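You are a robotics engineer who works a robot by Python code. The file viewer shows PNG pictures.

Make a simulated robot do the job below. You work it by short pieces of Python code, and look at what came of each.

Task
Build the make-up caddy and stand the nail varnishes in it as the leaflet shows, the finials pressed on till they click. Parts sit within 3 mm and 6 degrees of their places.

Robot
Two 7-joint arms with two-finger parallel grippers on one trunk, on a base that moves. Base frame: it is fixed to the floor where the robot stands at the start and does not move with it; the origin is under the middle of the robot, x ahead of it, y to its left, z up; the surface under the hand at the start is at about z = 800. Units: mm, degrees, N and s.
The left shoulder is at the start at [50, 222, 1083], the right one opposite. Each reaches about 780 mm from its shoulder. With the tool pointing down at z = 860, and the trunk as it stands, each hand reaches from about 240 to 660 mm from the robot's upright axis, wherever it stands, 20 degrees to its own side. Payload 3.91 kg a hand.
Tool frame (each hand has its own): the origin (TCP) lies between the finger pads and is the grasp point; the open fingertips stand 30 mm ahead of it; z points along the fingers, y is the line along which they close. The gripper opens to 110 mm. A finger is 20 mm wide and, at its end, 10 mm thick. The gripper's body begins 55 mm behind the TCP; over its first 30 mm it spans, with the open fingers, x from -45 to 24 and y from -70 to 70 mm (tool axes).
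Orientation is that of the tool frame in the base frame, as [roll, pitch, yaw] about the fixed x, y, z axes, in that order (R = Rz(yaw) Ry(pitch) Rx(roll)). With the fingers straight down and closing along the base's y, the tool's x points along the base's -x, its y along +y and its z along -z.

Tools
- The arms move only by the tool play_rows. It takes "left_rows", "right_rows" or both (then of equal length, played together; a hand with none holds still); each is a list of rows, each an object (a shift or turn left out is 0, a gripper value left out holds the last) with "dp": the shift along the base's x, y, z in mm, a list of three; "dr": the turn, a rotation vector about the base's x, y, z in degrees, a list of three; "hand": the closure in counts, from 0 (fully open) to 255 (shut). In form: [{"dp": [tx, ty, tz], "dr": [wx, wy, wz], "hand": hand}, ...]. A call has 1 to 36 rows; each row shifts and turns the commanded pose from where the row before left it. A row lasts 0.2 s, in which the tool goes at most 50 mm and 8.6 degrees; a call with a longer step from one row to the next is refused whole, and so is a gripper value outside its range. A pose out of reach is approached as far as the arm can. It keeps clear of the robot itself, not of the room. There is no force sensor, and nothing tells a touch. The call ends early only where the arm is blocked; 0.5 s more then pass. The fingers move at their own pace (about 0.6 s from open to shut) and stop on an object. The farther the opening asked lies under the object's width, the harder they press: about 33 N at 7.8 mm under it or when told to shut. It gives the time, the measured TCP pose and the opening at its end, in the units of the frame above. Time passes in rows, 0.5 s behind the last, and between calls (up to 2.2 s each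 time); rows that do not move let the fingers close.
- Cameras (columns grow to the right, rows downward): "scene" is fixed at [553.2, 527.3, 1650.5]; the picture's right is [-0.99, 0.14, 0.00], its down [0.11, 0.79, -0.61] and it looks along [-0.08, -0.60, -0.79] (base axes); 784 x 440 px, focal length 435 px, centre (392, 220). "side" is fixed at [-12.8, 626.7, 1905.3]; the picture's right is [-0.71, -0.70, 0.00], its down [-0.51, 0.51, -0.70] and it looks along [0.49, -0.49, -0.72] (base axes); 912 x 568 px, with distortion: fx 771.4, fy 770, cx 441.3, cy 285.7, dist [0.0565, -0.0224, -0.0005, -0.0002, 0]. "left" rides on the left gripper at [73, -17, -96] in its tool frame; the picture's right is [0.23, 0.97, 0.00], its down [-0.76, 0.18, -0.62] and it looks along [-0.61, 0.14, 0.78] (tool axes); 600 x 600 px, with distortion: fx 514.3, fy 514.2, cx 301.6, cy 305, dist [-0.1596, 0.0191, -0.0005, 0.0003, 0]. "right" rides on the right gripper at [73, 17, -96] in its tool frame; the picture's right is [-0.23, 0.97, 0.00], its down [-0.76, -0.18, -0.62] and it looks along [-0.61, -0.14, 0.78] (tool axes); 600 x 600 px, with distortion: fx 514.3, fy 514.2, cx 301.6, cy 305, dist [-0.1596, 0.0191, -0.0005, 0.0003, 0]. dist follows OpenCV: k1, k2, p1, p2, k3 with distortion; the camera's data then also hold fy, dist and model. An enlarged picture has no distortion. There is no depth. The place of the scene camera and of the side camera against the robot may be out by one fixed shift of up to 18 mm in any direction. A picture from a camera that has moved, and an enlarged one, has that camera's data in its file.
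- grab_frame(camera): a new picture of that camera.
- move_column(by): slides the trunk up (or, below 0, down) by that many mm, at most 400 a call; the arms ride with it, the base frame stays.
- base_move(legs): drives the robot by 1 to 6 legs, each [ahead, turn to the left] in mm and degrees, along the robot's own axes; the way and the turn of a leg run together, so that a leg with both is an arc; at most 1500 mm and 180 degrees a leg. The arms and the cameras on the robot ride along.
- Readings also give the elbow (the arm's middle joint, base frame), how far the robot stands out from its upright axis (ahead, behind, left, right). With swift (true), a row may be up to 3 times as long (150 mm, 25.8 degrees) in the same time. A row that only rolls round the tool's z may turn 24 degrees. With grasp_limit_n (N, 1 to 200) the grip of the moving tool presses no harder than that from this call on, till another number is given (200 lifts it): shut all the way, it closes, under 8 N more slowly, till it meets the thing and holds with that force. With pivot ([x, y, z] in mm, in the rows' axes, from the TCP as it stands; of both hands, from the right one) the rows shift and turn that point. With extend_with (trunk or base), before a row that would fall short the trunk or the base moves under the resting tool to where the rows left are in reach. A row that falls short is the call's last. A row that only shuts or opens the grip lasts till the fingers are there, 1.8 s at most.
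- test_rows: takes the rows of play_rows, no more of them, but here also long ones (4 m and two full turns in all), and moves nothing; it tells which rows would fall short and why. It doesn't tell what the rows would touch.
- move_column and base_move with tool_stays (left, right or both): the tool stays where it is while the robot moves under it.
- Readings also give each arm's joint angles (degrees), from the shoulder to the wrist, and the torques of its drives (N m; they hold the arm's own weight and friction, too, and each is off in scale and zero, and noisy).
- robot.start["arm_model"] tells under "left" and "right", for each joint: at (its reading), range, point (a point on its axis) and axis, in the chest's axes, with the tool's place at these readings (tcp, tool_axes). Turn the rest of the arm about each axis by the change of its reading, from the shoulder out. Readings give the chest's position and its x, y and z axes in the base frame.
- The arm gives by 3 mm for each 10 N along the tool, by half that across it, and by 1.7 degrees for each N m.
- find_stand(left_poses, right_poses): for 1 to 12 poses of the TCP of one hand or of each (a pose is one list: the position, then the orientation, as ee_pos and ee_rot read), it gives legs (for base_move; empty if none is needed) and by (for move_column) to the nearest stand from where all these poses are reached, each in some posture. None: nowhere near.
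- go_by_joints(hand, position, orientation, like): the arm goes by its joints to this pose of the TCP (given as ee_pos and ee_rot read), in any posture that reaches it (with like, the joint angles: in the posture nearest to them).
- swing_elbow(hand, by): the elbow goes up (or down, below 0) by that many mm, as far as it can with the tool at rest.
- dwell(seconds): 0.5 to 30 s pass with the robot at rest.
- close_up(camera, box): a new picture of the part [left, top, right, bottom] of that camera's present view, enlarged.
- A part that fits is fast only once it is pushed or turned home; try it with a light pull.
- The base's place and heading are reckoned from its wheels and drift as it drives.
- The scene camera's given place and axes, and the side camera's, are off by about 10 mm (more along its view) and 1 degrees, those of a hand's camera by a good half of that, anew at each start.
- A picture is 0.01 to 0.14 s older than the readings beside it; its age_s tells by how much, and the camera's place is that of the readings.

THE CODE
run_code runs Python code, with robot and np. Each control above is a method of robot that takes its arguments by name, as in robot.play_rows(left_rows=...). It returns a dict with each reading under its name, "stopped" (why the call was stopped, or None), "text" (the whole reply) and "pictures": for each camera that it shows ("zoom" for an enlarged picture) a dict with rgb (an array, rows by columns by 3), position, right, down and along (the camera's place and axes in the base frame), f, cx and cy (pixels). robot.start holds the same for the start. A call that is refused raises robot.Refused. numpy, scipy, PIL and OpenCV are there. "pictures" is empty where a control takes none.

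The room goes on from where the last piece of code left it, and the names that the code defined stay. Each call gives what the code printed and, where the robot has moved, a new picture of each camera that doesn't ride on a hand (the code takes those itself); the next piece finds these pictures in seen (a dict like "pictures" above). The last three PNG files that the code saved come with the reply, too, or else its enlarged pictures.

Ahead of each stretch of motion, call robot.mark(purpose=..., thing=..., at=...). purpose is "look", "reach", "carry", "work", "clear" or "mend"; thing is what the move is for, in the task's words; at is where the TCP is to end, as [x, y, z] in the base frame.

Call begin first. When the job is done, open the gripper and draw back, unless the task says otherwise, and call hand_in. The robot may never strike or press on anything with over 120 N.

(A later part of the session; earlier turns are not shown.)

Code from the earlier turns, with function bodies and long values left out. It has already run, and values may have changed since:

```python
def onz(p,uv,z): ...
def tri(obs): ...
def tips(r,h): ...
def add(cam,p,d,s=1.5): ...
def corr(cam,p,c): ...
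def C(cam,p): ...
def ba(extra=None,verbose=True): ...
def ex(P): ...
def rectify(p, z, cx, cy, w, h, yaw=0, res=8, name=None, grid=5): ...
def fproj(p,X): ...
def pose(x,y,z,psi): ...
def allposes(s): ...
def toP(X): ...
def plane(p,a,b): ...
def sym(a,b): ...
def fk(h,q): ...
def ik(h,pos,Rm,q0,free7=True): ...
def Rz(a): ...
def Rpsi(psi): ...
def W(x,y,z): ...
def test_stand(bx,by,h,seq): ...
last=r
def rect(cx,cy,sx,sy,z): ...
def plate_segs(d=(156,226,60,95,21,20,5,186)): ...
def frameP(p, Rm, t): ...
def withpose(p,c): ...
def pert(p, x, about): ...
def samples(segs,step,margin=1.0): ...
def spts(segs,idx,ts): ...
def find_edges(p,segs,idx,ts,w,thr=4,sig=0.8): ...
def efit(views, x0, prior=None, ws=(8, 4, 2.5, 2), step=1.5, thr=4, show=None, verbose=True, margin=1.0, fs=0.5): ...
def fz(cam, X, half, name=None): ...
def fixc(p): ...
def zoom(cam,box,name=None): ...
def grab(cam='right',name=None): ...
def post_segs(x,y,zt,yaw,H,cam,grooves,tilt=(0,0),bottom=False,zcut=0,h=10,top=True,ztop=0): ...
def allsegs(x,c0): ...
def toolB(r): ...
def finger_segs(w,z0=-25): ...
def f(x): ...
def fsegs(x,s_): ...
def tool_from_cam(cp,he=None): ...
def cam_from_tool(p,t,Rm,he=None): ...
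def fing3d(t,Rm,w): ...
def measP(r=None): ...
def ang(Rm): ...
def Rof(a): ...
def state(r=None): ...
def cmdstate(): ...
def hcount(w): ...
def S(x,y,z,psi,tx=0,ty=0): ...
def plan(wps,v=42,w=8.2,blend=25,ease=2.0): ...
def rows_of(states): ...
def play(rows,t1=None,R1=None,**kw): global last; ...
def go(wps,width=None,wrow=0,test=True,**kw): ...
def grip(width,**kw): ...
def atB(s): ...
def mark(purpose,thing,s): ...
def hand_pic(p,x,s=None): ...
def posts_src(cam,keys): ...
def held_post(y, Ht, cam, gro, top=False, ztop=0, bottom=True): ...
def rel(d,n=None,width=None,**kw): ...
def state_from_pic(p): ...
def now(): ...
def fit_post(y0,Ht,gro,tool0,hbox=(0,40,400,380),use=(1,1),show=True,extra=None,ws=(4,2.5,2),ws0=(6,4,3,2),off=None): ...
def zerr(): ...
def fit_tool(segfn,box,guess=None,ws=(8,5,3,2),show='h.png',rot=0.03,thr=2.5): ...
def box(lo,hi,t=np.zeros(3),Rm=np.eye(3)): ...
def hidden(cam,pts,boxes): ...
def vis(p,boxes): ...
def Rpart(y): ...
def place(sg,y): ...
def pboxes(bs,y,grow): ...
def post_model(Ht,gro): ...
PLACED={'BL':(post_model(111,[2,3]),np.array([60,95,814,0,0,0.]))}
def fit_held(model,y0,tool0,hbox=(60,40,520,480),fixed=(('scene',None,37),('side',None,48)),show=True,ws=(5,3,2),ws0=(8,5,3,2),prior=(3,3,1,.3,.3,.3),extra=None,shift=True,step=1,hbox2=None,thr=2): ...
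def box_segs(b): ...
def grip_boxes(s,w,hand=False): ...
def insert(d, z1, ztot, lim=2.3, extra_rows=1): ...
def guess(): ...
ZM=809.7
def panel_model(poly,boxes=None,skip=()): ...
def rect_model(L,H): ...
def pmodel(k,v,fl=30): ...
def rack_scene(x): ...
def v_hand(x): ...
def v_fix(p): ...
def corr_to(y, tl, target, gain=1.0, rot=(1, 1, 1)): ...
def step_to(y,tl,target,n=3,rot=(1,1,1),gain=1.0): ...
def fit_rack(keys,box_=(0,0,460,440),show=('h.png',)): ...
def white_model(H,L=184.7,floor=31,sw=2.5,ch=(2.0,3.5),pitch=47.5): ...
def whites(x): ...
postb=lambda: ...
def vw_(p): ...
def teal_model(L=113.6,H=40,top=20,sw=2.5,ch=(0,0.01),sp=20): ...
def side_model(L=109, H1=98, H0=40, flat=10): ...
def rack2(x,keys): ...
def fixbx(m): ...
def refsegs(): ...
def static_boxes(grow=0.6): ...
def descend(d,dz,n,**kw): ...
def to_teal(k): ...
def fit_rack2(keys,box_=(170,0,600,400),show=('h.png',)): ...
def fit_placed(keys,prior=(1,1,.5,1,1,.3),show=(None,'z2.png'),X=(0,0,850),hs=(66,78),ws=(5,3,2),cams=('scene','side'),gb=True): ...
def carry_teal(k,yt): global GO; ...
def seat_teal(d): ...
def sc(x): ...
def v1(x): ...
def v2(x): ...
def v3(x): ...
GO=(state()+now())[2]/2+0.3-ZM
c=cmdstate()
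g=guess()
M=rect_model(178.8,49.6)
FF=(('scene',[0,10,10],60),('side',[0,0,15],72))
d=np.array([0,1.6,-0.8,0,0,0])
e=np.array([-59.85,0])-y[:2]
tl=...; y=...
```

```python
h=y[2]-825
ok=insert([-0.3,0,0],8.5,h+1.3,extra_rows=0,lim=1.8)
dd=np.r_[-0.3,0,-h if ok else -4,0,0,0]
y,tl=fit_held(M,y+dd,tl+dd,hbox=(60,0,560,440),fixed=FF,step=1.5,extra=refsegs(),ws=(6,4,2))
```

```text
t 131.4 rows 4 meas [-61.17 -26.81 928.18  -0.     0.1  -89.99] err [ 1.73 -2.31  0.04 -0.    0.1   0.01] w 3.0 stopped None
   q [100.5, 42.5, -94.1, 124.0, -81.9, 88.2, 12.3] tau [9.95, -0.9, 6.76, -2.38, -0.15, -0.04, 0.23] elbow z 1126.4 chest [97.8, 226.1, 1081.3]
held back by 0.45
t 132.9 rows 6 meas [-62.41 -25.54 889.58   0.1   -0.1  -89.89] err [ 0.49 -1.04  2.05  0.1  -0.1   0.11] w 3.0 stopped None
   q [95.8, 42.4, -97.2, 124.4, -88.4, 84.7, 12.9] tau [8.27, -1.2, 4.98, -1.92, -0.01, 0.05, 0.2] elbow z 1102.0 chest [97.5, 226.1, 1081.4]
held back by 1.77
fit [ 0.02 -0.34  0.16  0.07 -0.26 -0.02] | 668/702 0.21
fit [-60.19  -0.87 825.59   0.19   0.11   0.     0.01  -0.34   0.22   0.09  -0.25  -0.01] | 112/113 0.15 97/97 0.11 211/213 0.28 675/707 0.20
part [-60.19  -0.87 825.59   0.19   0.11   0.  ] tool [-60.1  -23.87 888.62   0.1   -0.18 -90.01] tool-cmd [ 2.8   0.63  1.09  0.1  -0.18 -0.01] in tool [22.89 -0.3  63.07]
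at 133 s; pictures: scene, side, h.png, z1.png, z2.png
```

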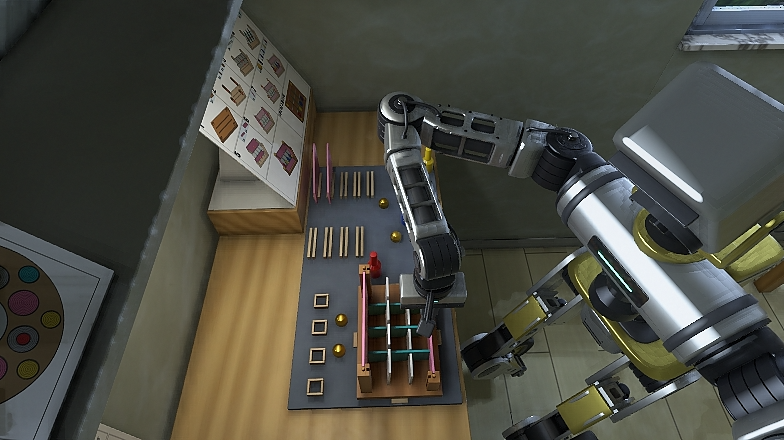

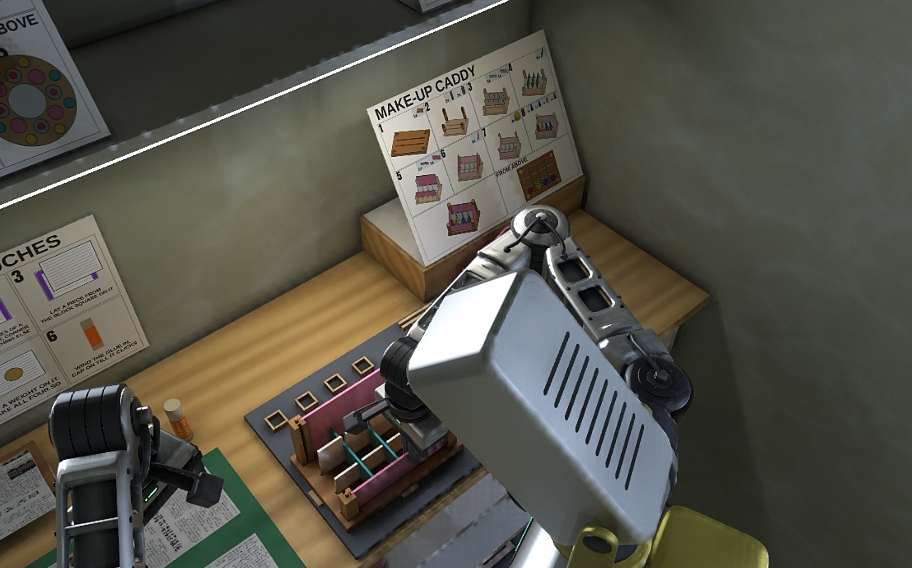

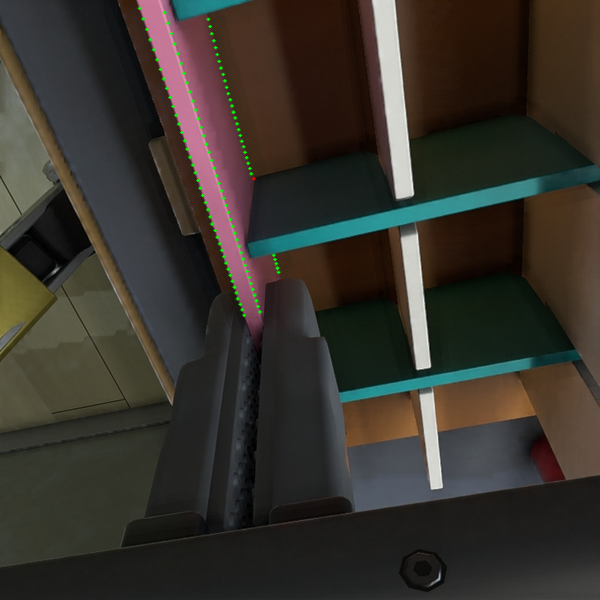

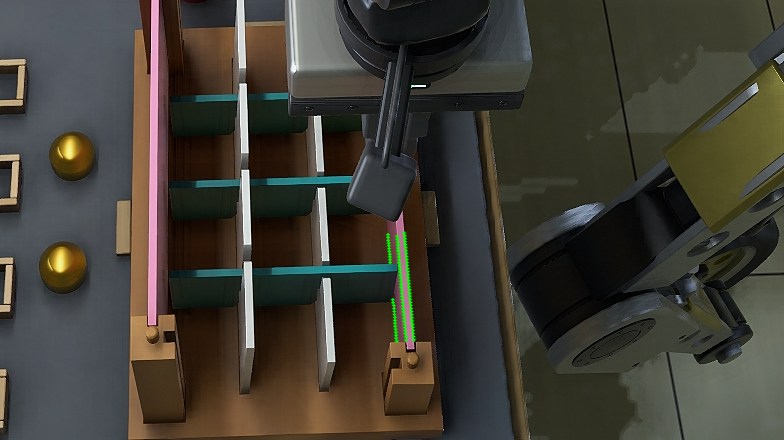

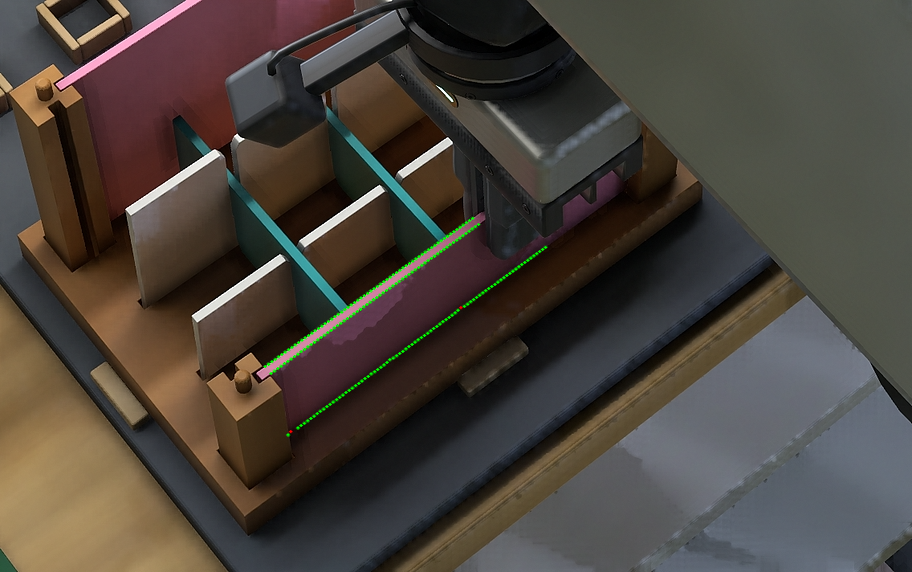

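```python
mark('work','front wall',[-59,-23.5,889])
rel([1.2,0.3,1.2],n=2)
PLACED['pf']=(M,y+[1.2,0.3,0,0,0,0])
for k in('t1','t2','t3'): PLACED[k]=(PLACED[k][0],PLACED[k][1]+[0.6,0,0,0,0,0])
for k in('wt','ws'): PLACED[k]=(PLACED[k][0],PLACED[k][1]+[0,0,0,0,1,0])
fit_placed(['wt','ws','t1','t2','pf','FL'],show=('z1.png','z2.png'),X=(0,20,860),hs=(56,70),ws=(8,5,3,2))
```

```text
t 133.4 rows 2 meas [-61.   -25.59 889.68   0.1    0.1  -89.89] err [ 0.7  -1.39  0.95  0.1   0.1   0.11] w 3.0 stopped None
   q [95.8, 42.4, -97.2, 124.1, -88.2, 84.8, 12.6] tau [8.98, -1.13, 6.22, -2.22, -0.34, 0.04, 0.13] elbow z 1102.9 chest [97.6, 226.1, 1081.2]
1416/1530 0.18 1118/1149 0.21
wt [ 19.8   -0.4  814.74   0.12  -1.97  -0.03]
ws [-20.36  -0.41 814.88  -0.01  -1.82  -0.03]
t1 [ -1.01  47.23 825.19   1.38   0.03  -0.1 ]
t2 [ -1.07  -0.42 824.95   0.16   0.8   -0.26]
pf [-59.89  -0.57 825.77  -0.03   0.19  -0.03]
FL [-60.41  95.18 814.93   0.01   0.43  -1.1 ]
at 133 s; pictures: scene, side, z1.png, z2.png
```

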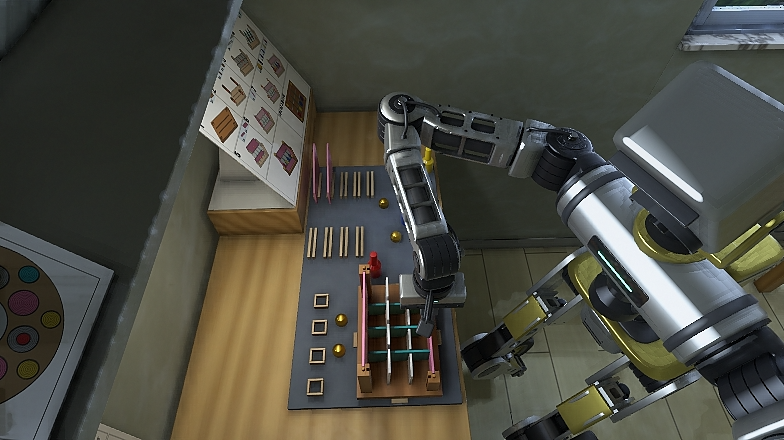

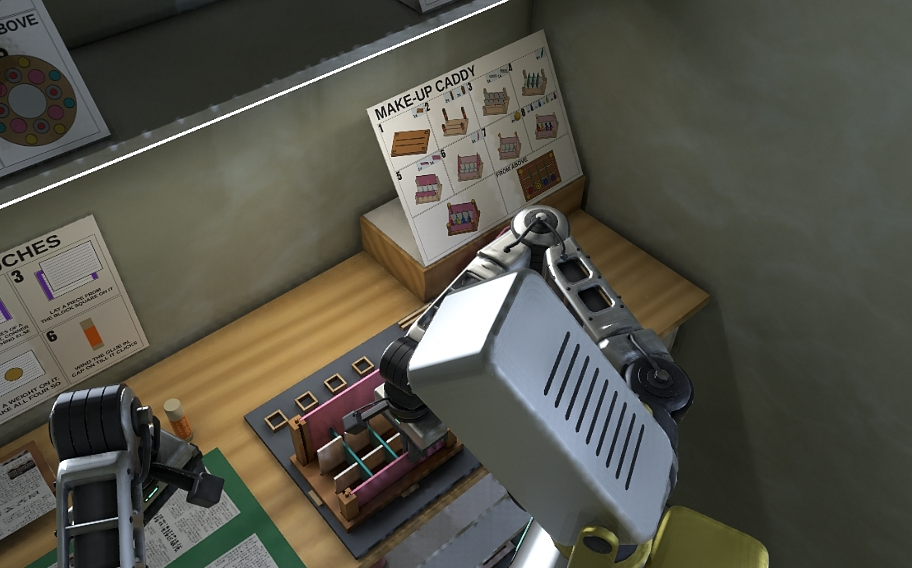

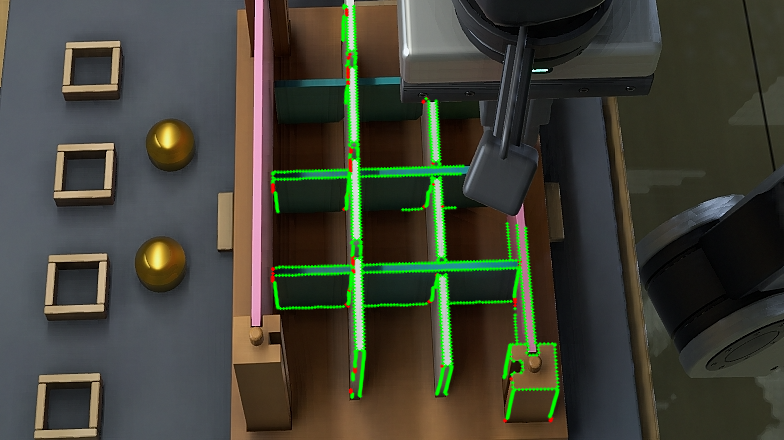

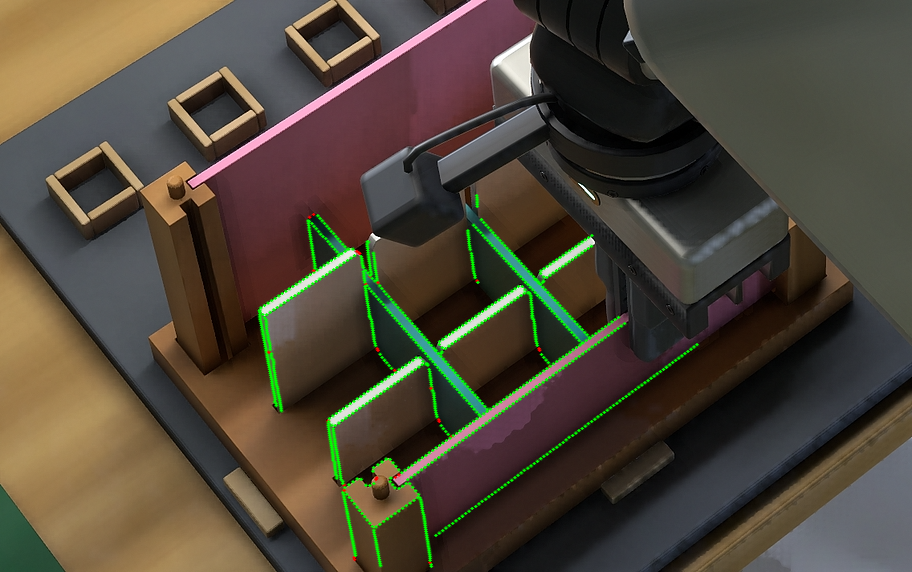

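```python
rel([0.7,0,0.5],n=1)
PLACED['pf']=(M,PLACED['pf'][1]+[0.7,0,0,0,0,0])
for k in('t1','t2','t3'): PLACED[k]=(PLACED[k][0],PLACED[k][1]+[0.6,0,0,0,0,0])
for k in('wt','ws'): PLACED[k]=(PLACED[k][0],PLACED[k][1]+[0,0,0,0,1,0])
fit_placed(['wt','ws','t1','t2','pf','FL'],show=(None,'z2.png'),X=(0,20,860),hs=(56,70),ws=(8,5,3,2))
```

```text
t 133.8 rows 1 meas [-60.6  -25.54 889.68   0.1    0.1  -89.89] err [ 0.4  -1.34  0.45  0.1   0.1   0.11] w 3.0 stopped None
   q [95.7, 42.4, -97.2, 124.0, -88.2, 84.8, 12.5] tau [9.0, -1.4, 6.08, -2.47, -0.32, -0.03, 0.13] elbow z 1102.9 chest [97.5, 226.1, 1081.3]
1482/1581 0.18 1097/1135 0.20
wt [ 18.43   0.16 816.24   0.18  -0.3   -0.07]
ws [-20.41  -0.37 815.48  -0.07  -0.55  -0.04]
t1 [ -0.71  47.21 825.29   1.15   0.06  -0.05]
t2 [ -0.82  -0.44 824.97   0.08   0.76  -0.26]
pf [-59.57  -0.57 825.78   0.01   0.27   0.05]
FL [-60.27  95.09 815.1   -0.09   0.44  -0.62]
at 134 s; pictures: scene, side, z2.png
```

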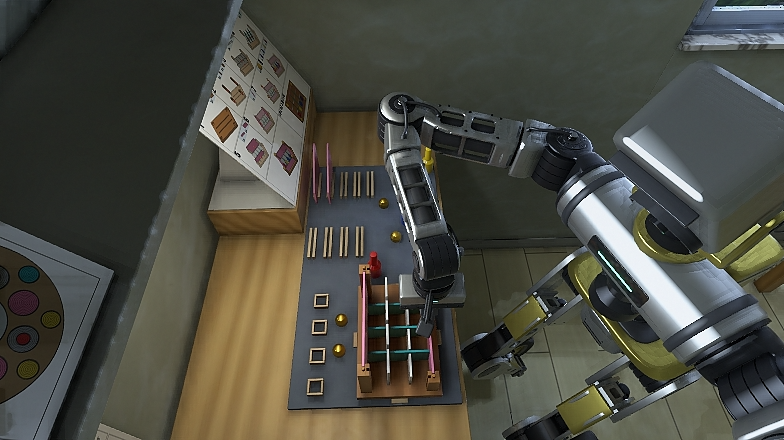

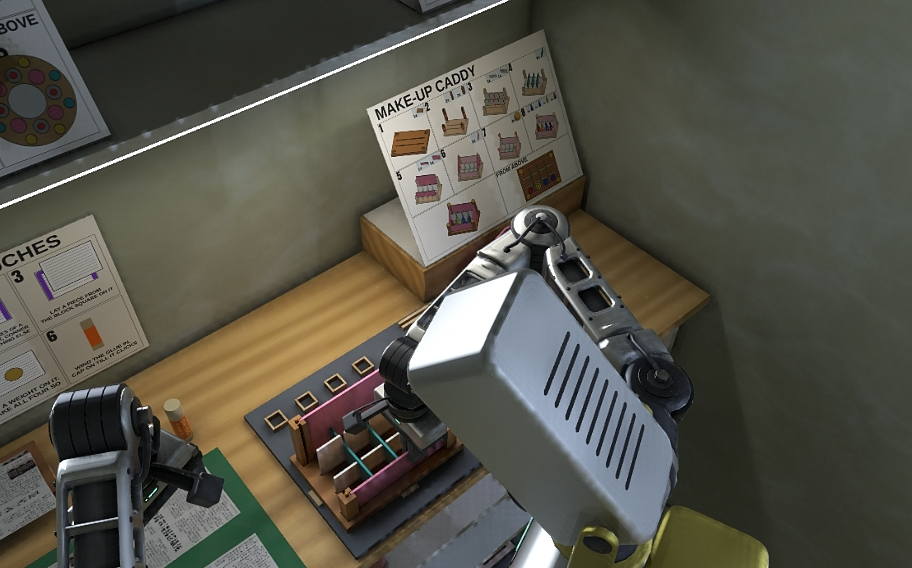

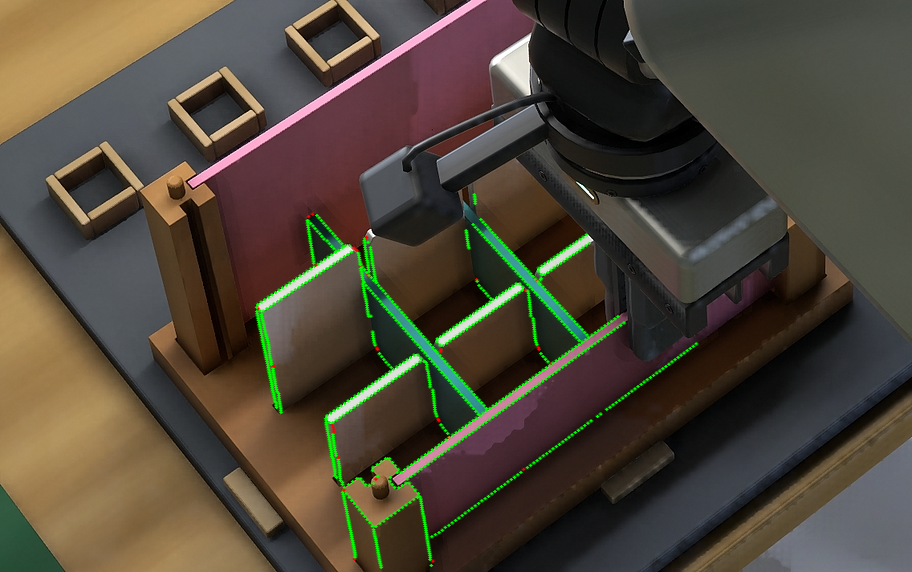

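```python
a=fz('scene',[240,-430,960],62,'z1.png');b=fz('side',[240,-430,960],70,'z2.png');c_=fz('scene',[-60,-23,950],40,'z3.png')
```

```text
at 134 s; pictures: z1.png, z2.png, z3.png
```

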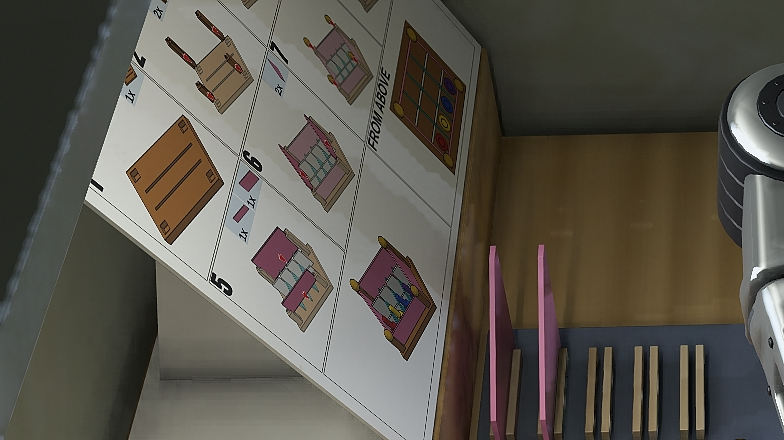

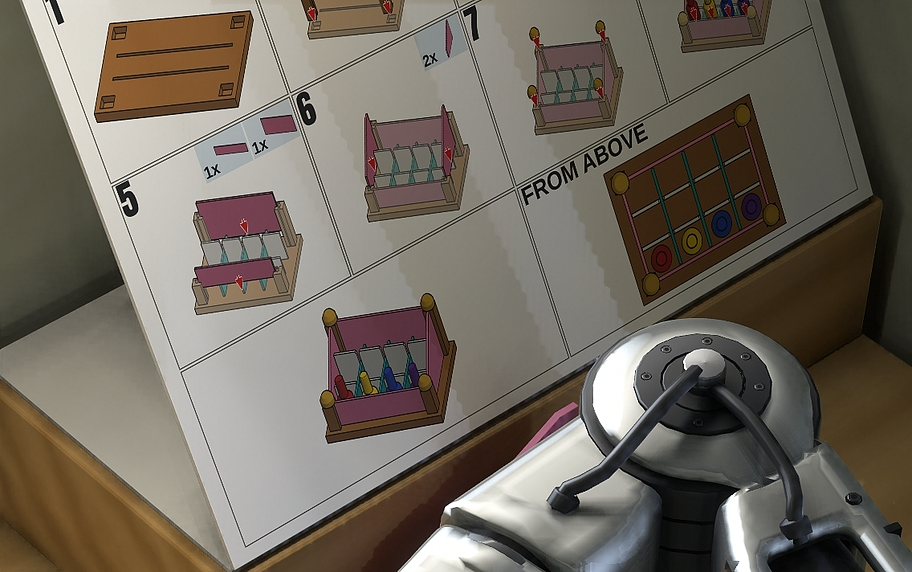

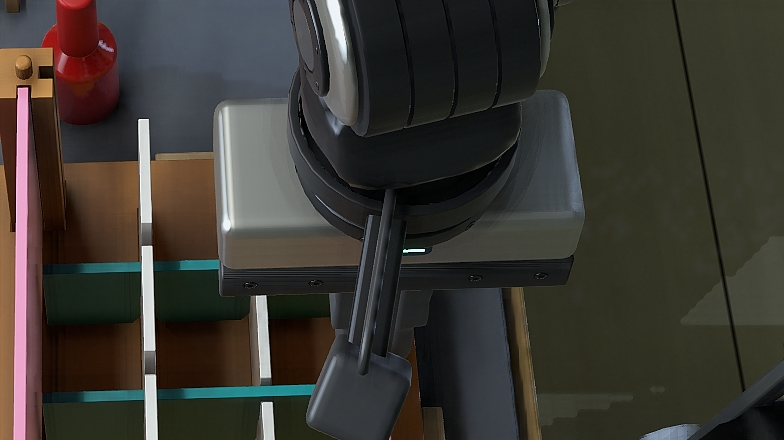

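```python
pts=[]
for ua,ub in [((355,285),(330,317)),((383,242),(428,302)),((391,341),(328,399)),((398,109),(620,182)),((449,162),(652,285)),((411,34),(742,115)),((460,86),(771,214)),((344,250),(351,275)),((324,374),(180,369))]:
    X,e=tri([(a,ua),(b,ub)]);pts.append(X);print(X,np.round(e,1))
pts=np.array(pts);co=np.linalg.lstsq(np.c_[np.ones(len(pts)),pts[:,1]+400,pts[:,2]-950],pts[:,0],rcond=None)[0];print('x=',co)
print(onz(c_,(221,296),889+55),onz(c_,(566,284),889+55),onz(c_,(220,268),889+70),onz(c_,(575,255),889+70))
```

```text
[ 254.05 -365.7   966.38] [0.2 0.2]
[ 245.86 -418.4   951.98] [0.2 0.2]
[ 236.7  -349.02  935.89] [2.1 2.1]
[ 249.15 -544.67  956.5 ] [0. 0.]
[ 222.22 -544.73  909.19] [0.5 0.5]
[ 248.86 -627.88  956.48] [0.2 0.2]
[ 220.9  -625.87  912.12] [0.5 0.5]
[ 260.37 -383.77  977.97] [0.3 0.3]
[ 259.12 -283.08  977.91] [0.7 0.7]
x= [244.39  -0.     0.58]
[ -4.35  -1.15 944.  ] [-114.29   -1.62  944.  ] [ -3.96  -3.73 959.  ] [-115.55   -4.46  959.  ]
at 134 s; pictures: none, as the robot has not moved
```

```python
mark('clear','front wall',[-60,-23.5,950]);grip(14)
PLACED['wt']=(PLACED['wt'][0],np.array([19.8,-0.4,815,0,-1,0]))
GOS=105.;c=cmdstate();mark('reach','side wall',[151,-433,ZM+GOS])
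go([S(c[0],c[1],950,-90),S(-20,-200,985,-90),S(147,-432.5,985,-90),S(147,-432.5,955,-90)],blend=30,width=20,wrow=4)
def fit_sides(keys,box_=(170,0,600,420)):
    s0=guess();hz=zoom('right',box_);a=fz('scene',[165,-400,870],38);w=last['right_width']
    def sc(x):
        ms=[(side_model(108.7+x[12],99.8+x[13],43.6+x[14],11.8+x[15]),np.array([SS[k][0]+x[6+3*i],SS[k][1]+x[7+3*i],ZM,0,SS[k][2]+x[8+3*i],0])) for i,k in enumerate(keys)]
        return np.concatenate([place(m['sg'],y_) for m,y_ in ms]),[b_ for m,y_ in ms for b_ in pboxes(m['bx'],y_,-0.12)]+[box([SS[k][0]-9.5,-445,800],[SS[k][0]+9.5,-365,822]) for k in SS]
    def v1(x): sg,bx=sc(x);return vis(hand_pic(hz,x[:6],s0),bx+grip_boxes(s0+x[:6],w,True)),sg
    def v2(x): sg,bx=sc(x);return vis(a,bx+grip_boxes(s0+x[:6],w)),sg
    x=efit([v1,v2],np.zeros(16),prior=[2,2,.5,.02,.02,.02]+[.5,.5,2]*2+[.2,.3,.5,1],ws=(12,7,4,2),step=1.5,thr=3,show=['h.png','z1.png'])
    tl=s0+x[:6];print('tool',tl,tl-cmdstate(),[np.array(SS[k])+x[6+3*i:9+3*i] for i,k in enumerate(keys)]);return tl
SS={'s1':[151.7,-402.9,0],'s2':[184.7,-403,0]}
tl=fit_sides(['s1','s2'])
fit_placed(['wt','ws','t1','t2','t3','pb','pf','BL','BR','FL','FR'],show=(None,'z2.png'),X=(0,0,860),hs=(72,88))
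```

```text
t 134.5 rows 1 meas [-58.86 -25.86 887.98   0.1    0.2  -89.89] err [ 2.14 -1.66 -1.25  0.1   0.2   0.11] w 13.7 stopped None
   q [95.6, 42.4, -97.3, 123.9, -88.4, 84.7, 12.3] tau [9.9, -1.52, 6.88, -1.51, -0.08, 0.04, 0.24] elbow z 1101.8 chest [97.8, 226.1, 1081.2]
t 138.2 rows 15 meas [ 150.93 -434.45  954.78   -0.      0.1   -89.89] err [ 3.93 -1.95 -0.22 -0.    0.1   0.11] w 19.8 stopped None
   q [99.4, 80.7, -90.0, 70.2, -91.7, 99.4, -79.4] tau [7.4, -2.62, 6.71, -1.16, -0.12, -0.06, 0.25] elbow z 1097.0 chest [97.4, 225.5, 1087.4]
fit [-0.82  0.04  0.31 -0.    0.    0.02 -0.2  -0.51 -0.01 -0.19 -0.52  0.03  0.74 -0.72 -0.33 -0.09] | 350/363 0.27 594/601 0.20
tool [ 151.06 -432.98  954.95   -0.      0.    -89.98] [ 4.06 -0.48 -0.05 -0.    0.    0.02] [array([ 151.5 , -403.41,   -0.01]), array([ 184.51, -403.52,    0.03])]
3184/3392 0.14 2629/2725 0.14
wt [ 19.76  -0.53 814.82   0.04  -0.36  -0.03]
ws [-20.34  -0.44 814.77   0.03  -0.13  -0.02]
t1 [ -0.54  47.09 825.15   1.05   0.08  -0.06]
t2 [ -0.5   -0.35 825.28   0.07  -0.03  -0.01]
t3 [ -0.39 -48.02 825.27   0.09  -0.08  -0.06]
pb [ 60.33  -0.1  825.6   -0.04   0.09  -0.13]
pf [-59.54  -0.57 825.55   0.02   0.07   0.06]
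BL [ 59.93  94.76 814.91   0.01   0.12   0.42]
BR [ 59.61 -95.31 814.8    0.01   0.09  -0.64]
FL [-60.29  95.11 814.77   0.05   0.35  -0.5 ]
FR [-60.12 -94.96 814.42   0.36   0.24  -0.05]
at 138 s; pictures: scene, side, h.png, z1.png, z2.png
```

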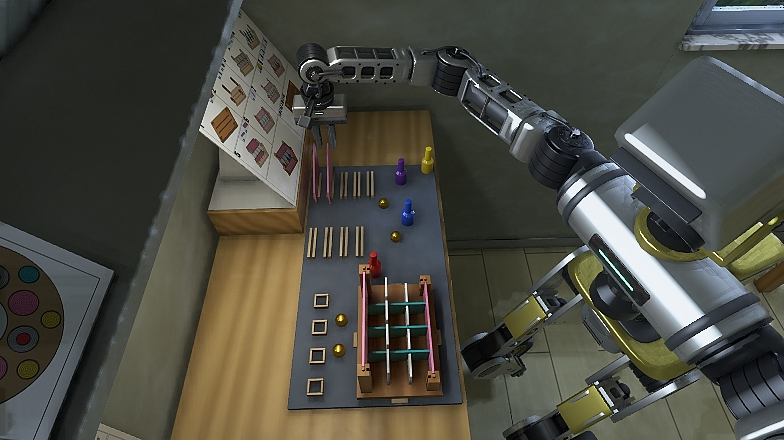

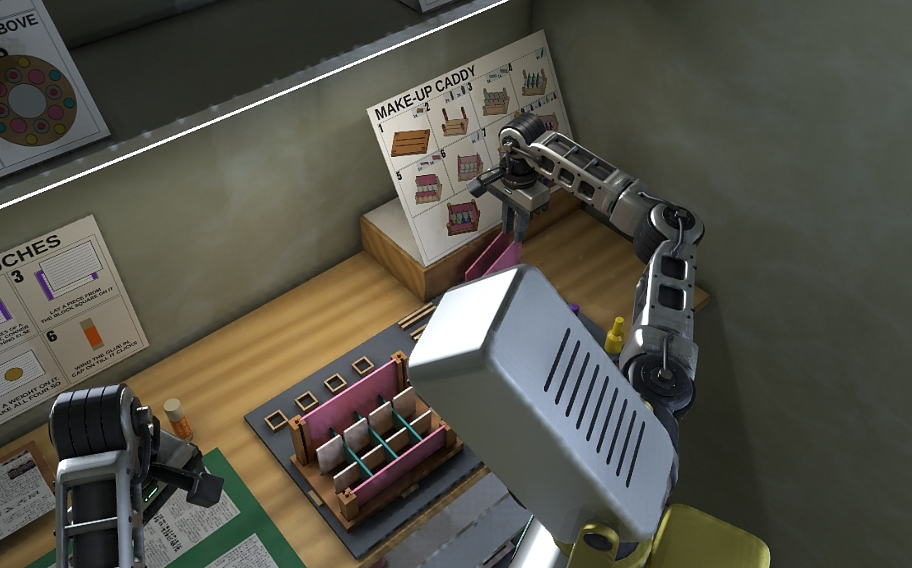

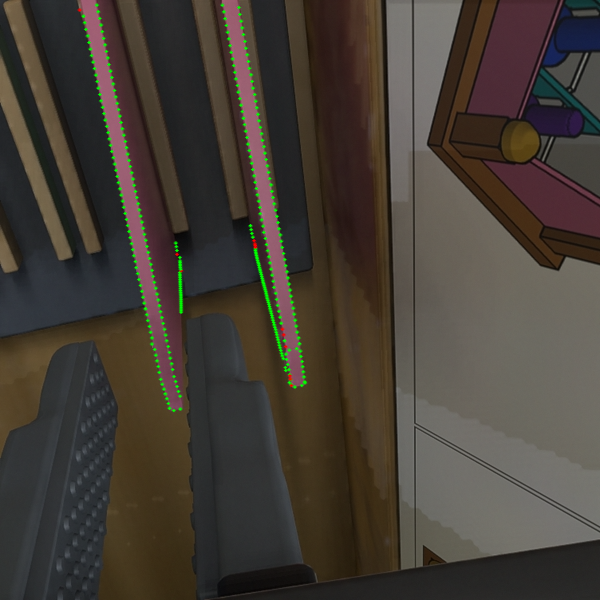

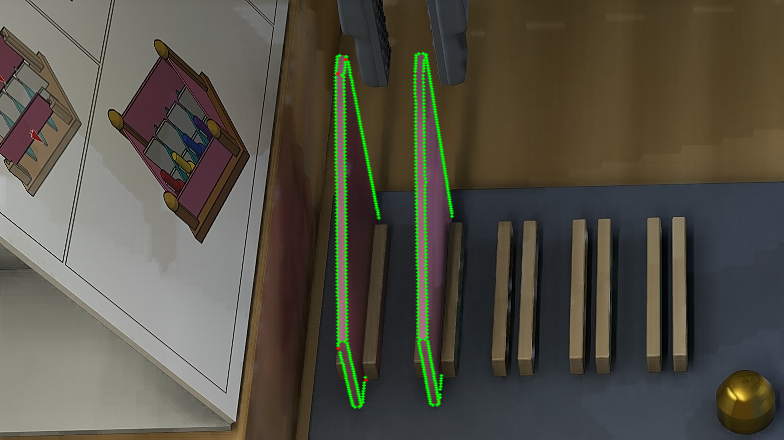

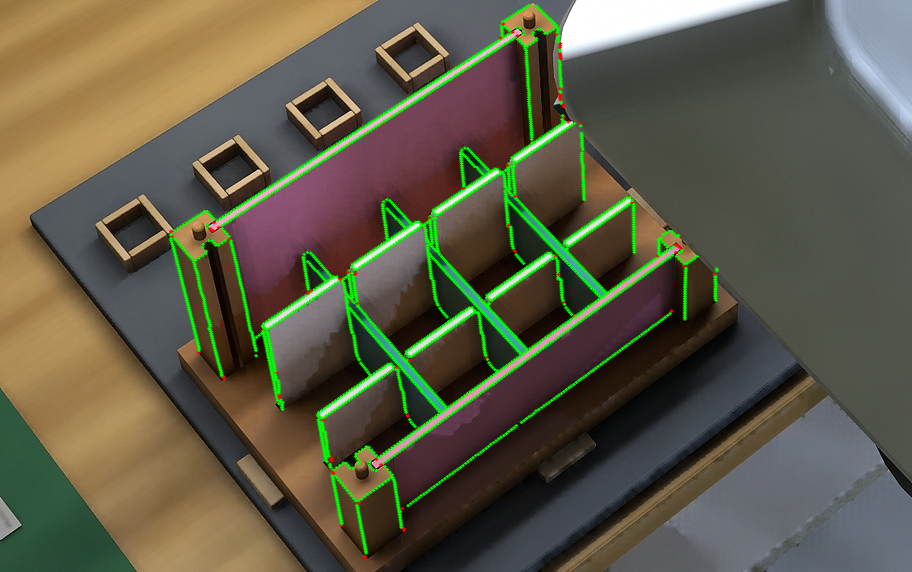

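```python
def rot90(m): return fixbx(dict(sg=m['sg']@Rz(90).T,bx=[(Rz(90)@np.array(lo),Rz(90)@np.array(hi)) for lo,hi in m['bx']]))
MS=rot90(side_model(109.0,99.4,43.4,11.8))
FS=(('scene',[0,0,35],46),('side',[0,0,35],60))
def carry_side(k,yt,hbox=(20,0,560,420)):
    global GO
    rel(np.r_[[SS[k][0]-.2,-433.4,ZM+GOS]-tl[:3]],v=25);grip(0)
    GO=(state()+now())[2]/2+0.3-ZM;print(GO);c=cmdstate();mark('carry','side wall',[30,yt,825+GO])
    go([S(c[0],c[1],1000,-90),S(90,-300,1056,-60),S(27.3,yt,1056,0),S(27.3,yt,935+GO,0)],blend=30)
    g=guess()
    return fit_held(MS,[g[0]-30,g[1]-.4,g[2]-GO,0,0,0],g,hbox=hbox,fixed=FS,step=1.2,extra=refsegs(),ws=(8,5,3,2))
REFK=['BL','FL','t1','t2','wt','ws','pb','pf']
y,tl=carry_side('s1',95)
```

```text
t 139.1 rows 3 meas [ 148.46 -435.82  915.78   -0.1     0.1   -89.89] err [ 1.02 -2.9   1.03 -0.1   0.1   0.11] w 19.8 stopped None
   q [94.4, 81.7, -91.7, 71.4, -90.3, 92.8, -79.1] tau [7.08, -1.55, 7.15, -1.35, -0.02, -0.05, 0.26] elbow z 1091.7 chest [97.5, 225.4, 1087.4]
t 139.7 rows 1 meas [ 148.74 -435.69  915.88    0.     -0.    -89.89] err [ 1.3  -2.77  1.13  0.   -0.    0.11] w 2.8 stopped None
   q [94.4, 81.7, -91.7, 71.4, -90.3, 92.7, -79.1] tau [6.91, -1.67, 6.72, -1.01, -0.02, 0.12, 0.2] elbow z 1091.7 chest [97.5, 225.5, 1087.4]
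105.36676558994964
t 143.6 rows 17 meas [  26.7    92.82 1040.88    0.1    -0.1    -0.29] err [-0.6  -2.18  0.51  0.1  -0.1  -0.29] w 2.7 stopped None
   q [107.8, 17.6, -88.2, 79.3, -74.5, 100.0, -95.1] tau [13.11, 0.08, 6.77, -2.82, -0.02, -0.05, 0.21] elbow z 1171.6 chest [97.1, 225.2, 1083.7]
fit [-1.24 -0.6  -0.39  0.02 -0.22 -0.24] | 1979/2062 0.16
fit [ -2.49  93.77 934.88   0.21  -0.02  -0.32  -1.25  -0.68  -0.36   0.04  -0.22  -0.24] | 174/189 0.28 170/198 0.38 294/333 0.33 1983/2067 0.16
part [ -2.49  93.77 934.88   0.21  -0.02  -0.32] tool [  27.57   93.83 1040.75    0.04   -0.22   -0.24] tool-cmd [ 0.27 -1.17  0.39  0.04 -0.22 -0.24] in tool [ 30.47  -0.26 105.76]
at 144 s; pictures: scene, side, h.png, z1.png, z2.png
```

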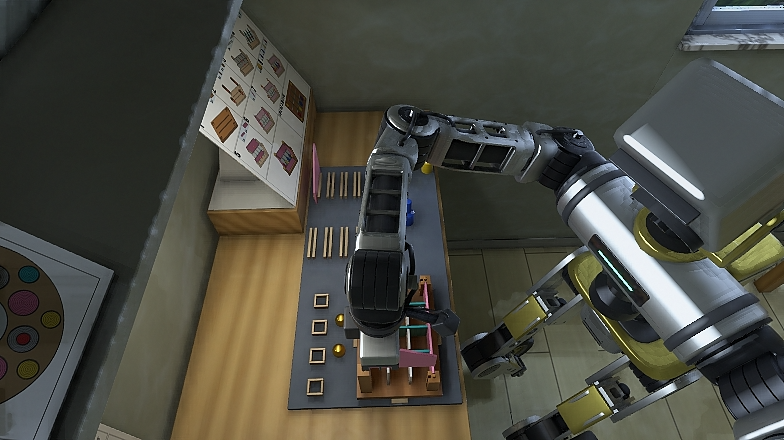

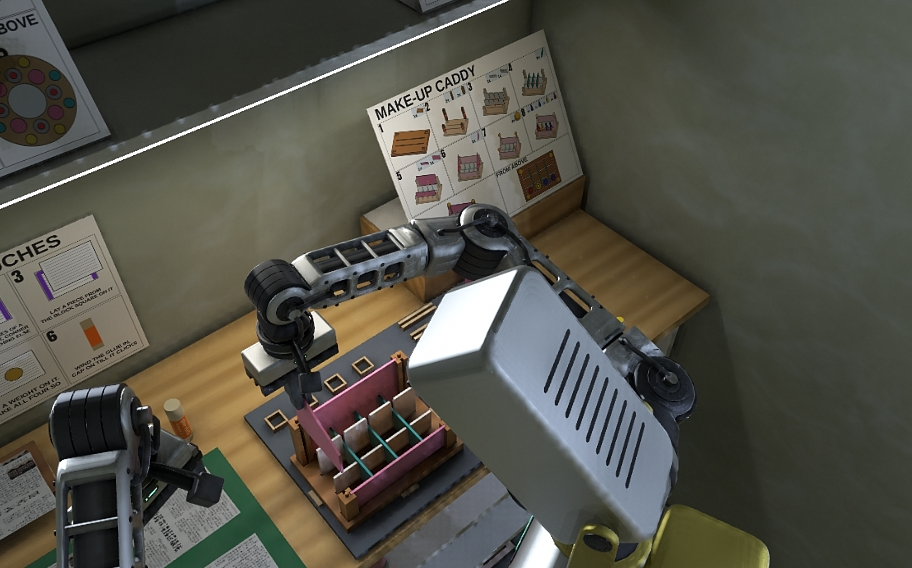

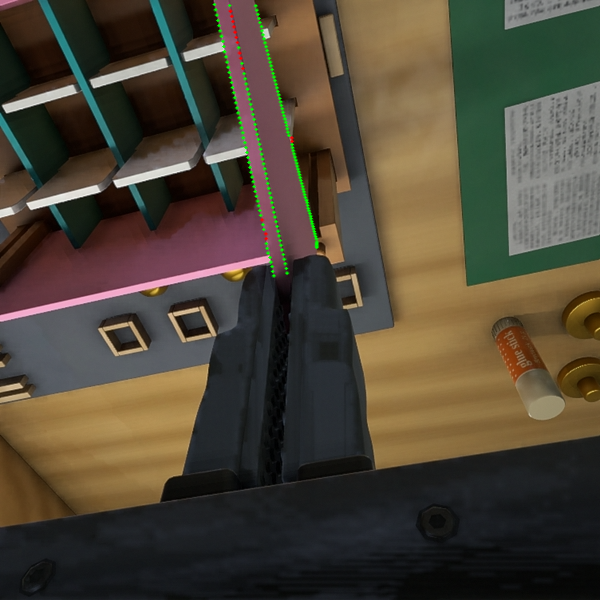

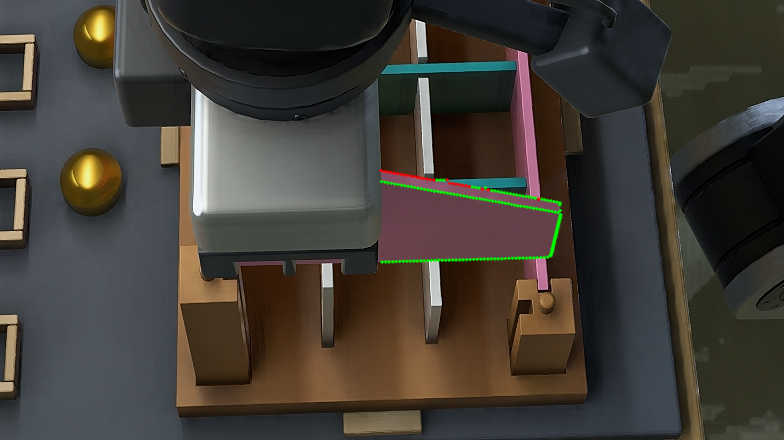

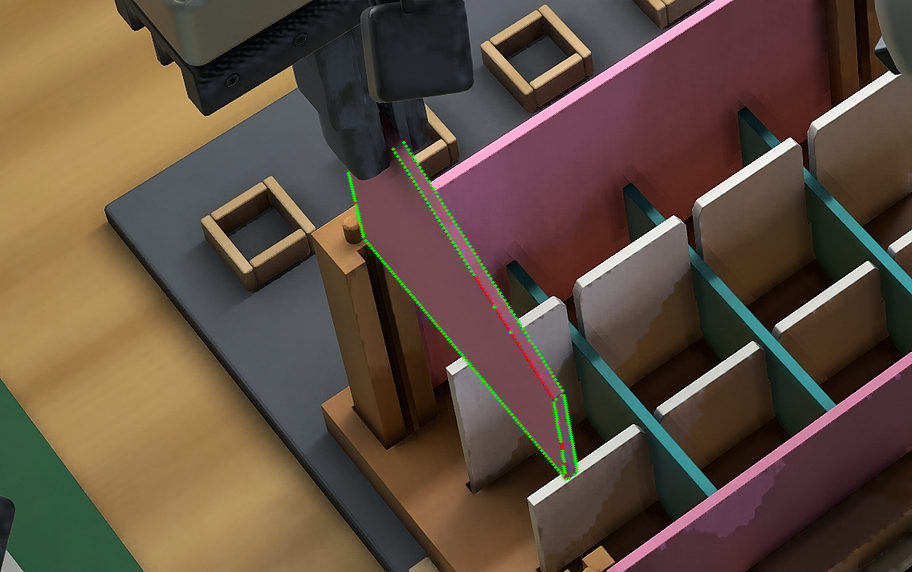

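```python
mark('work','side wall',[30,95,931])
d=np.array([1.5,1.0,-7,0,0,0.1]);descend([1.5,1.0,0,0,0,0.1],7,3)
HB=(20,0,560,420)
y,tl=fit_held(MS,y+d,tl+d,hbox=HB,fixed=FS,step=1.2,extra=refsegs(),ws=(6,4,2),show=False)
print('back end',place([[54.5,0,0]],y),'front end',place([[-54.5,0,0]],y))
b=fz('side',[55,95,927],24,'z2.png')
```

```text
t 144.5 rows 3 meas [  28.89   94.87 1032.68    0.      0.      0.21] err [ 0.09 -1.13 -0.69  0.    0.    0.11] w 2.7 stopped None
   q [107.0, 17.5, -88.6, 79.3, -75.3, 99.2, -95.7] tau [13.0, 0.19, 6.58, -2.63, -0.06, -0.1, 0.17] elbow z 1169.3 chest [97.2, 225.2, 1083.7]
fit [ 0.39  0.62 -1.34 -0.02 -0.01  0.36] | 1846/1917 0.17
fit [ -0.75  95.15 926.94   0.23   0.09   0.1    0.38   0.55  -1.32  -0.    -0.01   0.36] | 175/188 0.39 170/198 0.41 290/331 0.30 1864/1938 0.17
part [ -0.75  95.15 926.94   0.23   0.09   0.1 ] tool [  29.44   95.38 1032.44    0.04   -0.24    0.22] tool-cmd [ 0.64 -0.62 -0.93  0.04 -0.24  0.12] in tool [ 30.64  -0.18 105.37]
back end [[ 53.75  95.25 926.85]] front end [[-55.25  95.05 927.02]]
at 145 s; pictures: scene, side, z2.png
```

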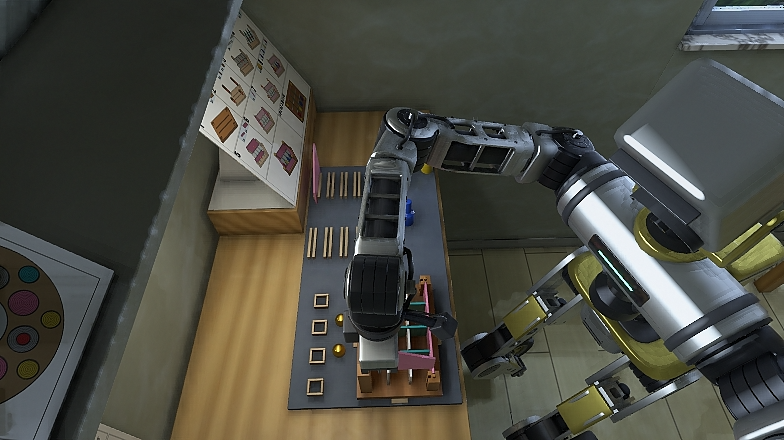

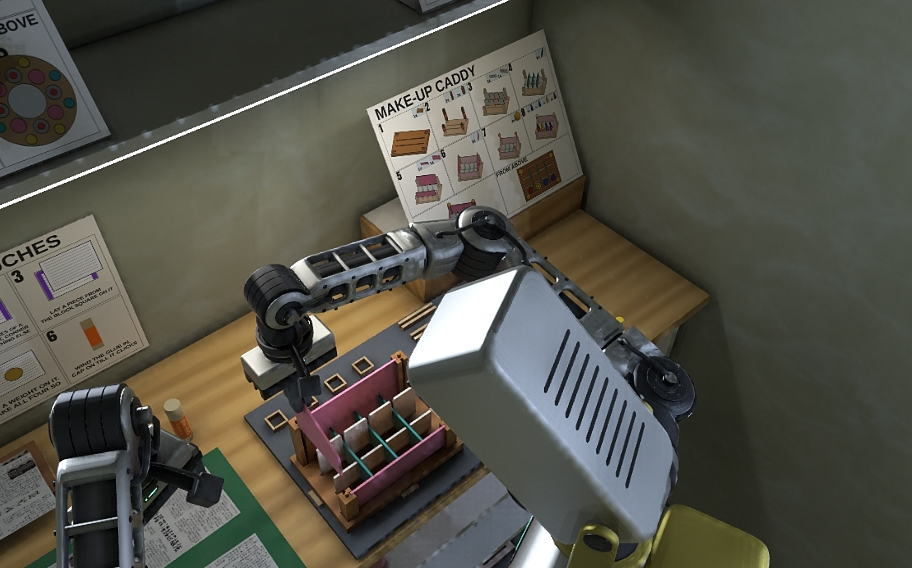

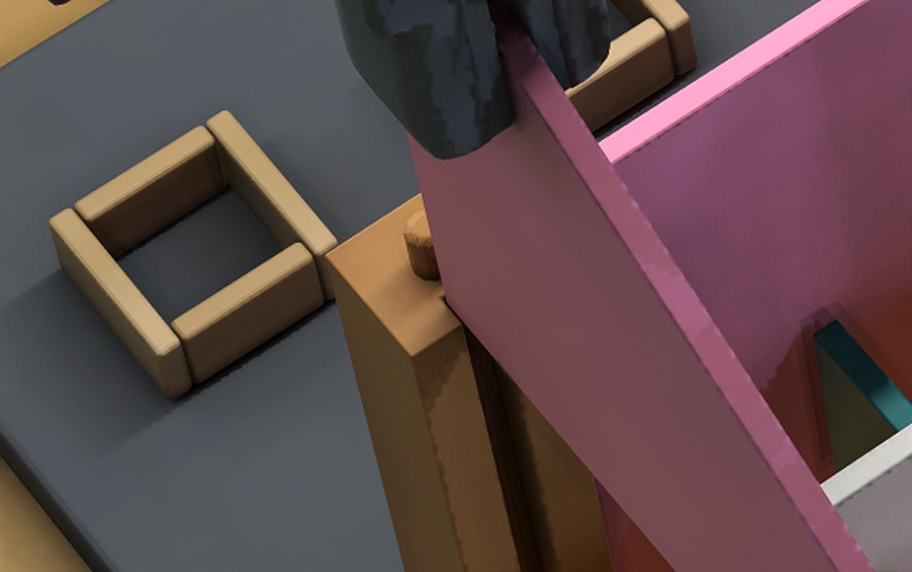

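```python
h=y[2]-925.8
ok=insert([0,-0.25,0],h+3.5,h+3.5,extra_rows=0,lim=1.7)
dd=np.r_[0,-0.4,-h-(3.5 if ok else 0),0,0,0]
y,tl=fit_held(MS,y+dd,tl+dd,hbox=HB,fixed=FS,step=1.2,extra=refsegs(),ws=(6,4,2),show=False)
print('back end',place([[54.5,0,0]],y),'front end',place([[-54.5,0,0]],y))
if y[2]<924.3:
    d=np.array([0.0-y[0],0.6*(95-y[1]),0,0,0,0]);dz=y[2]-879;e0=zerr();descend(d,dz,5);print(zerr()-e0);d[2]=-dz
    y,tl=fit_held(MS,y+d,tl+d,hbox=HB,fixed=FS,step=1.2,extra=refsegs(),ws=(6,4,2),show=False)
    print('back end',place([[54.5,0,0]],y),'front end',place([[-54.5,0,0]],y))
b=fz('side',[55,95,927],24,'z2.png');b=fz('side',[-55,95,877],24,'z3.png');a=fz('scene',[-55,95,877],20,'z1.png')
```

```text
t 145.4 rows 3 meas [  30.57   94.24 1028.18    0.      0.      0.21] err [ 1.77 -1.51 -0.55  0.    0.    0.11] w 2.7 stopped None
   q [106.5, 17.8, -88.8, 79.7, -75.6, 98.8, -95.7] tau [12.84, -1.03, 6.64, -2.96, -0.11, -0.04, 0.12] elbow z 1169.8 chest [97.2, 225.2, 1083.7]
held back by 0.18
fit [ 1.17 -0.36 -0.04 -0.   -0.   -0.03] | 1820/1902 0.17
fit [  0.43  94.38 922.57   0.27   0.04   0.09   1.17  -0.49   0.     0.03  -0.    -0.03] | 169/183 0.40 194/198 0.43 297/324 0.32 1831/1919 0.18
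part [  0.43  94.38 922.57   0.27   0.04   0.09] tool [  30.61   94.49 1027.8     0.07   -0.24    0.19] tool-cmd [ 1.81 -1.26 -0.93  0.07 -0.24  0.09] in tool [ 30.63  -0.14 105.1 ]
back end [[ 54.93  94.46 922.54]] front end [[-54.07  94.3  922.61]]
t 146.8 rows 5 meas [ 28.05  94.27 984.98   0.     0.     0.21] err [-0.32 -1.85 -0.17  0.    0.    0.11] w 2.7 stopped None
   q [102.5, 18.8, -90.8, 83.2, -78.8, 94.6, -94.1] tau [13.26, 0.04, 7.17, -2.01, -0.02, 0.06, 0.21] elbow z 1147.4 chest [97.2, 225.2, 1083.7]
0.40652974926069874
fit [-1.14  0.25  0.52 -0.09 -0.01  0.01] | 1511/1554 0.21
fit [ -0.92  94.78 879.6    0.18  -0.07   0.21  -1.17   0.21   0.53  -0.07  -0.02   0.02] | 172/182 0.37 196/198 0.36 286/292 0.37 1516/1558 0.22
part [ -0.92  94.78 879.6    0.18  -0.07   0.21] tool [ 29.02  95.07 984.76  -0.    -0.26   0.22] tool-cmd [ 0.65 -1.05 -0.39 -0.   -0.26  0.12] in tool [ 30.42  -0.17 105.03]
back end [[ 53.58  94.98 879.66]] front end [[-55.42  94.59 879.53]]
at 147 s; pictures: scene, side, z2.png, z3.png, z1.png
```

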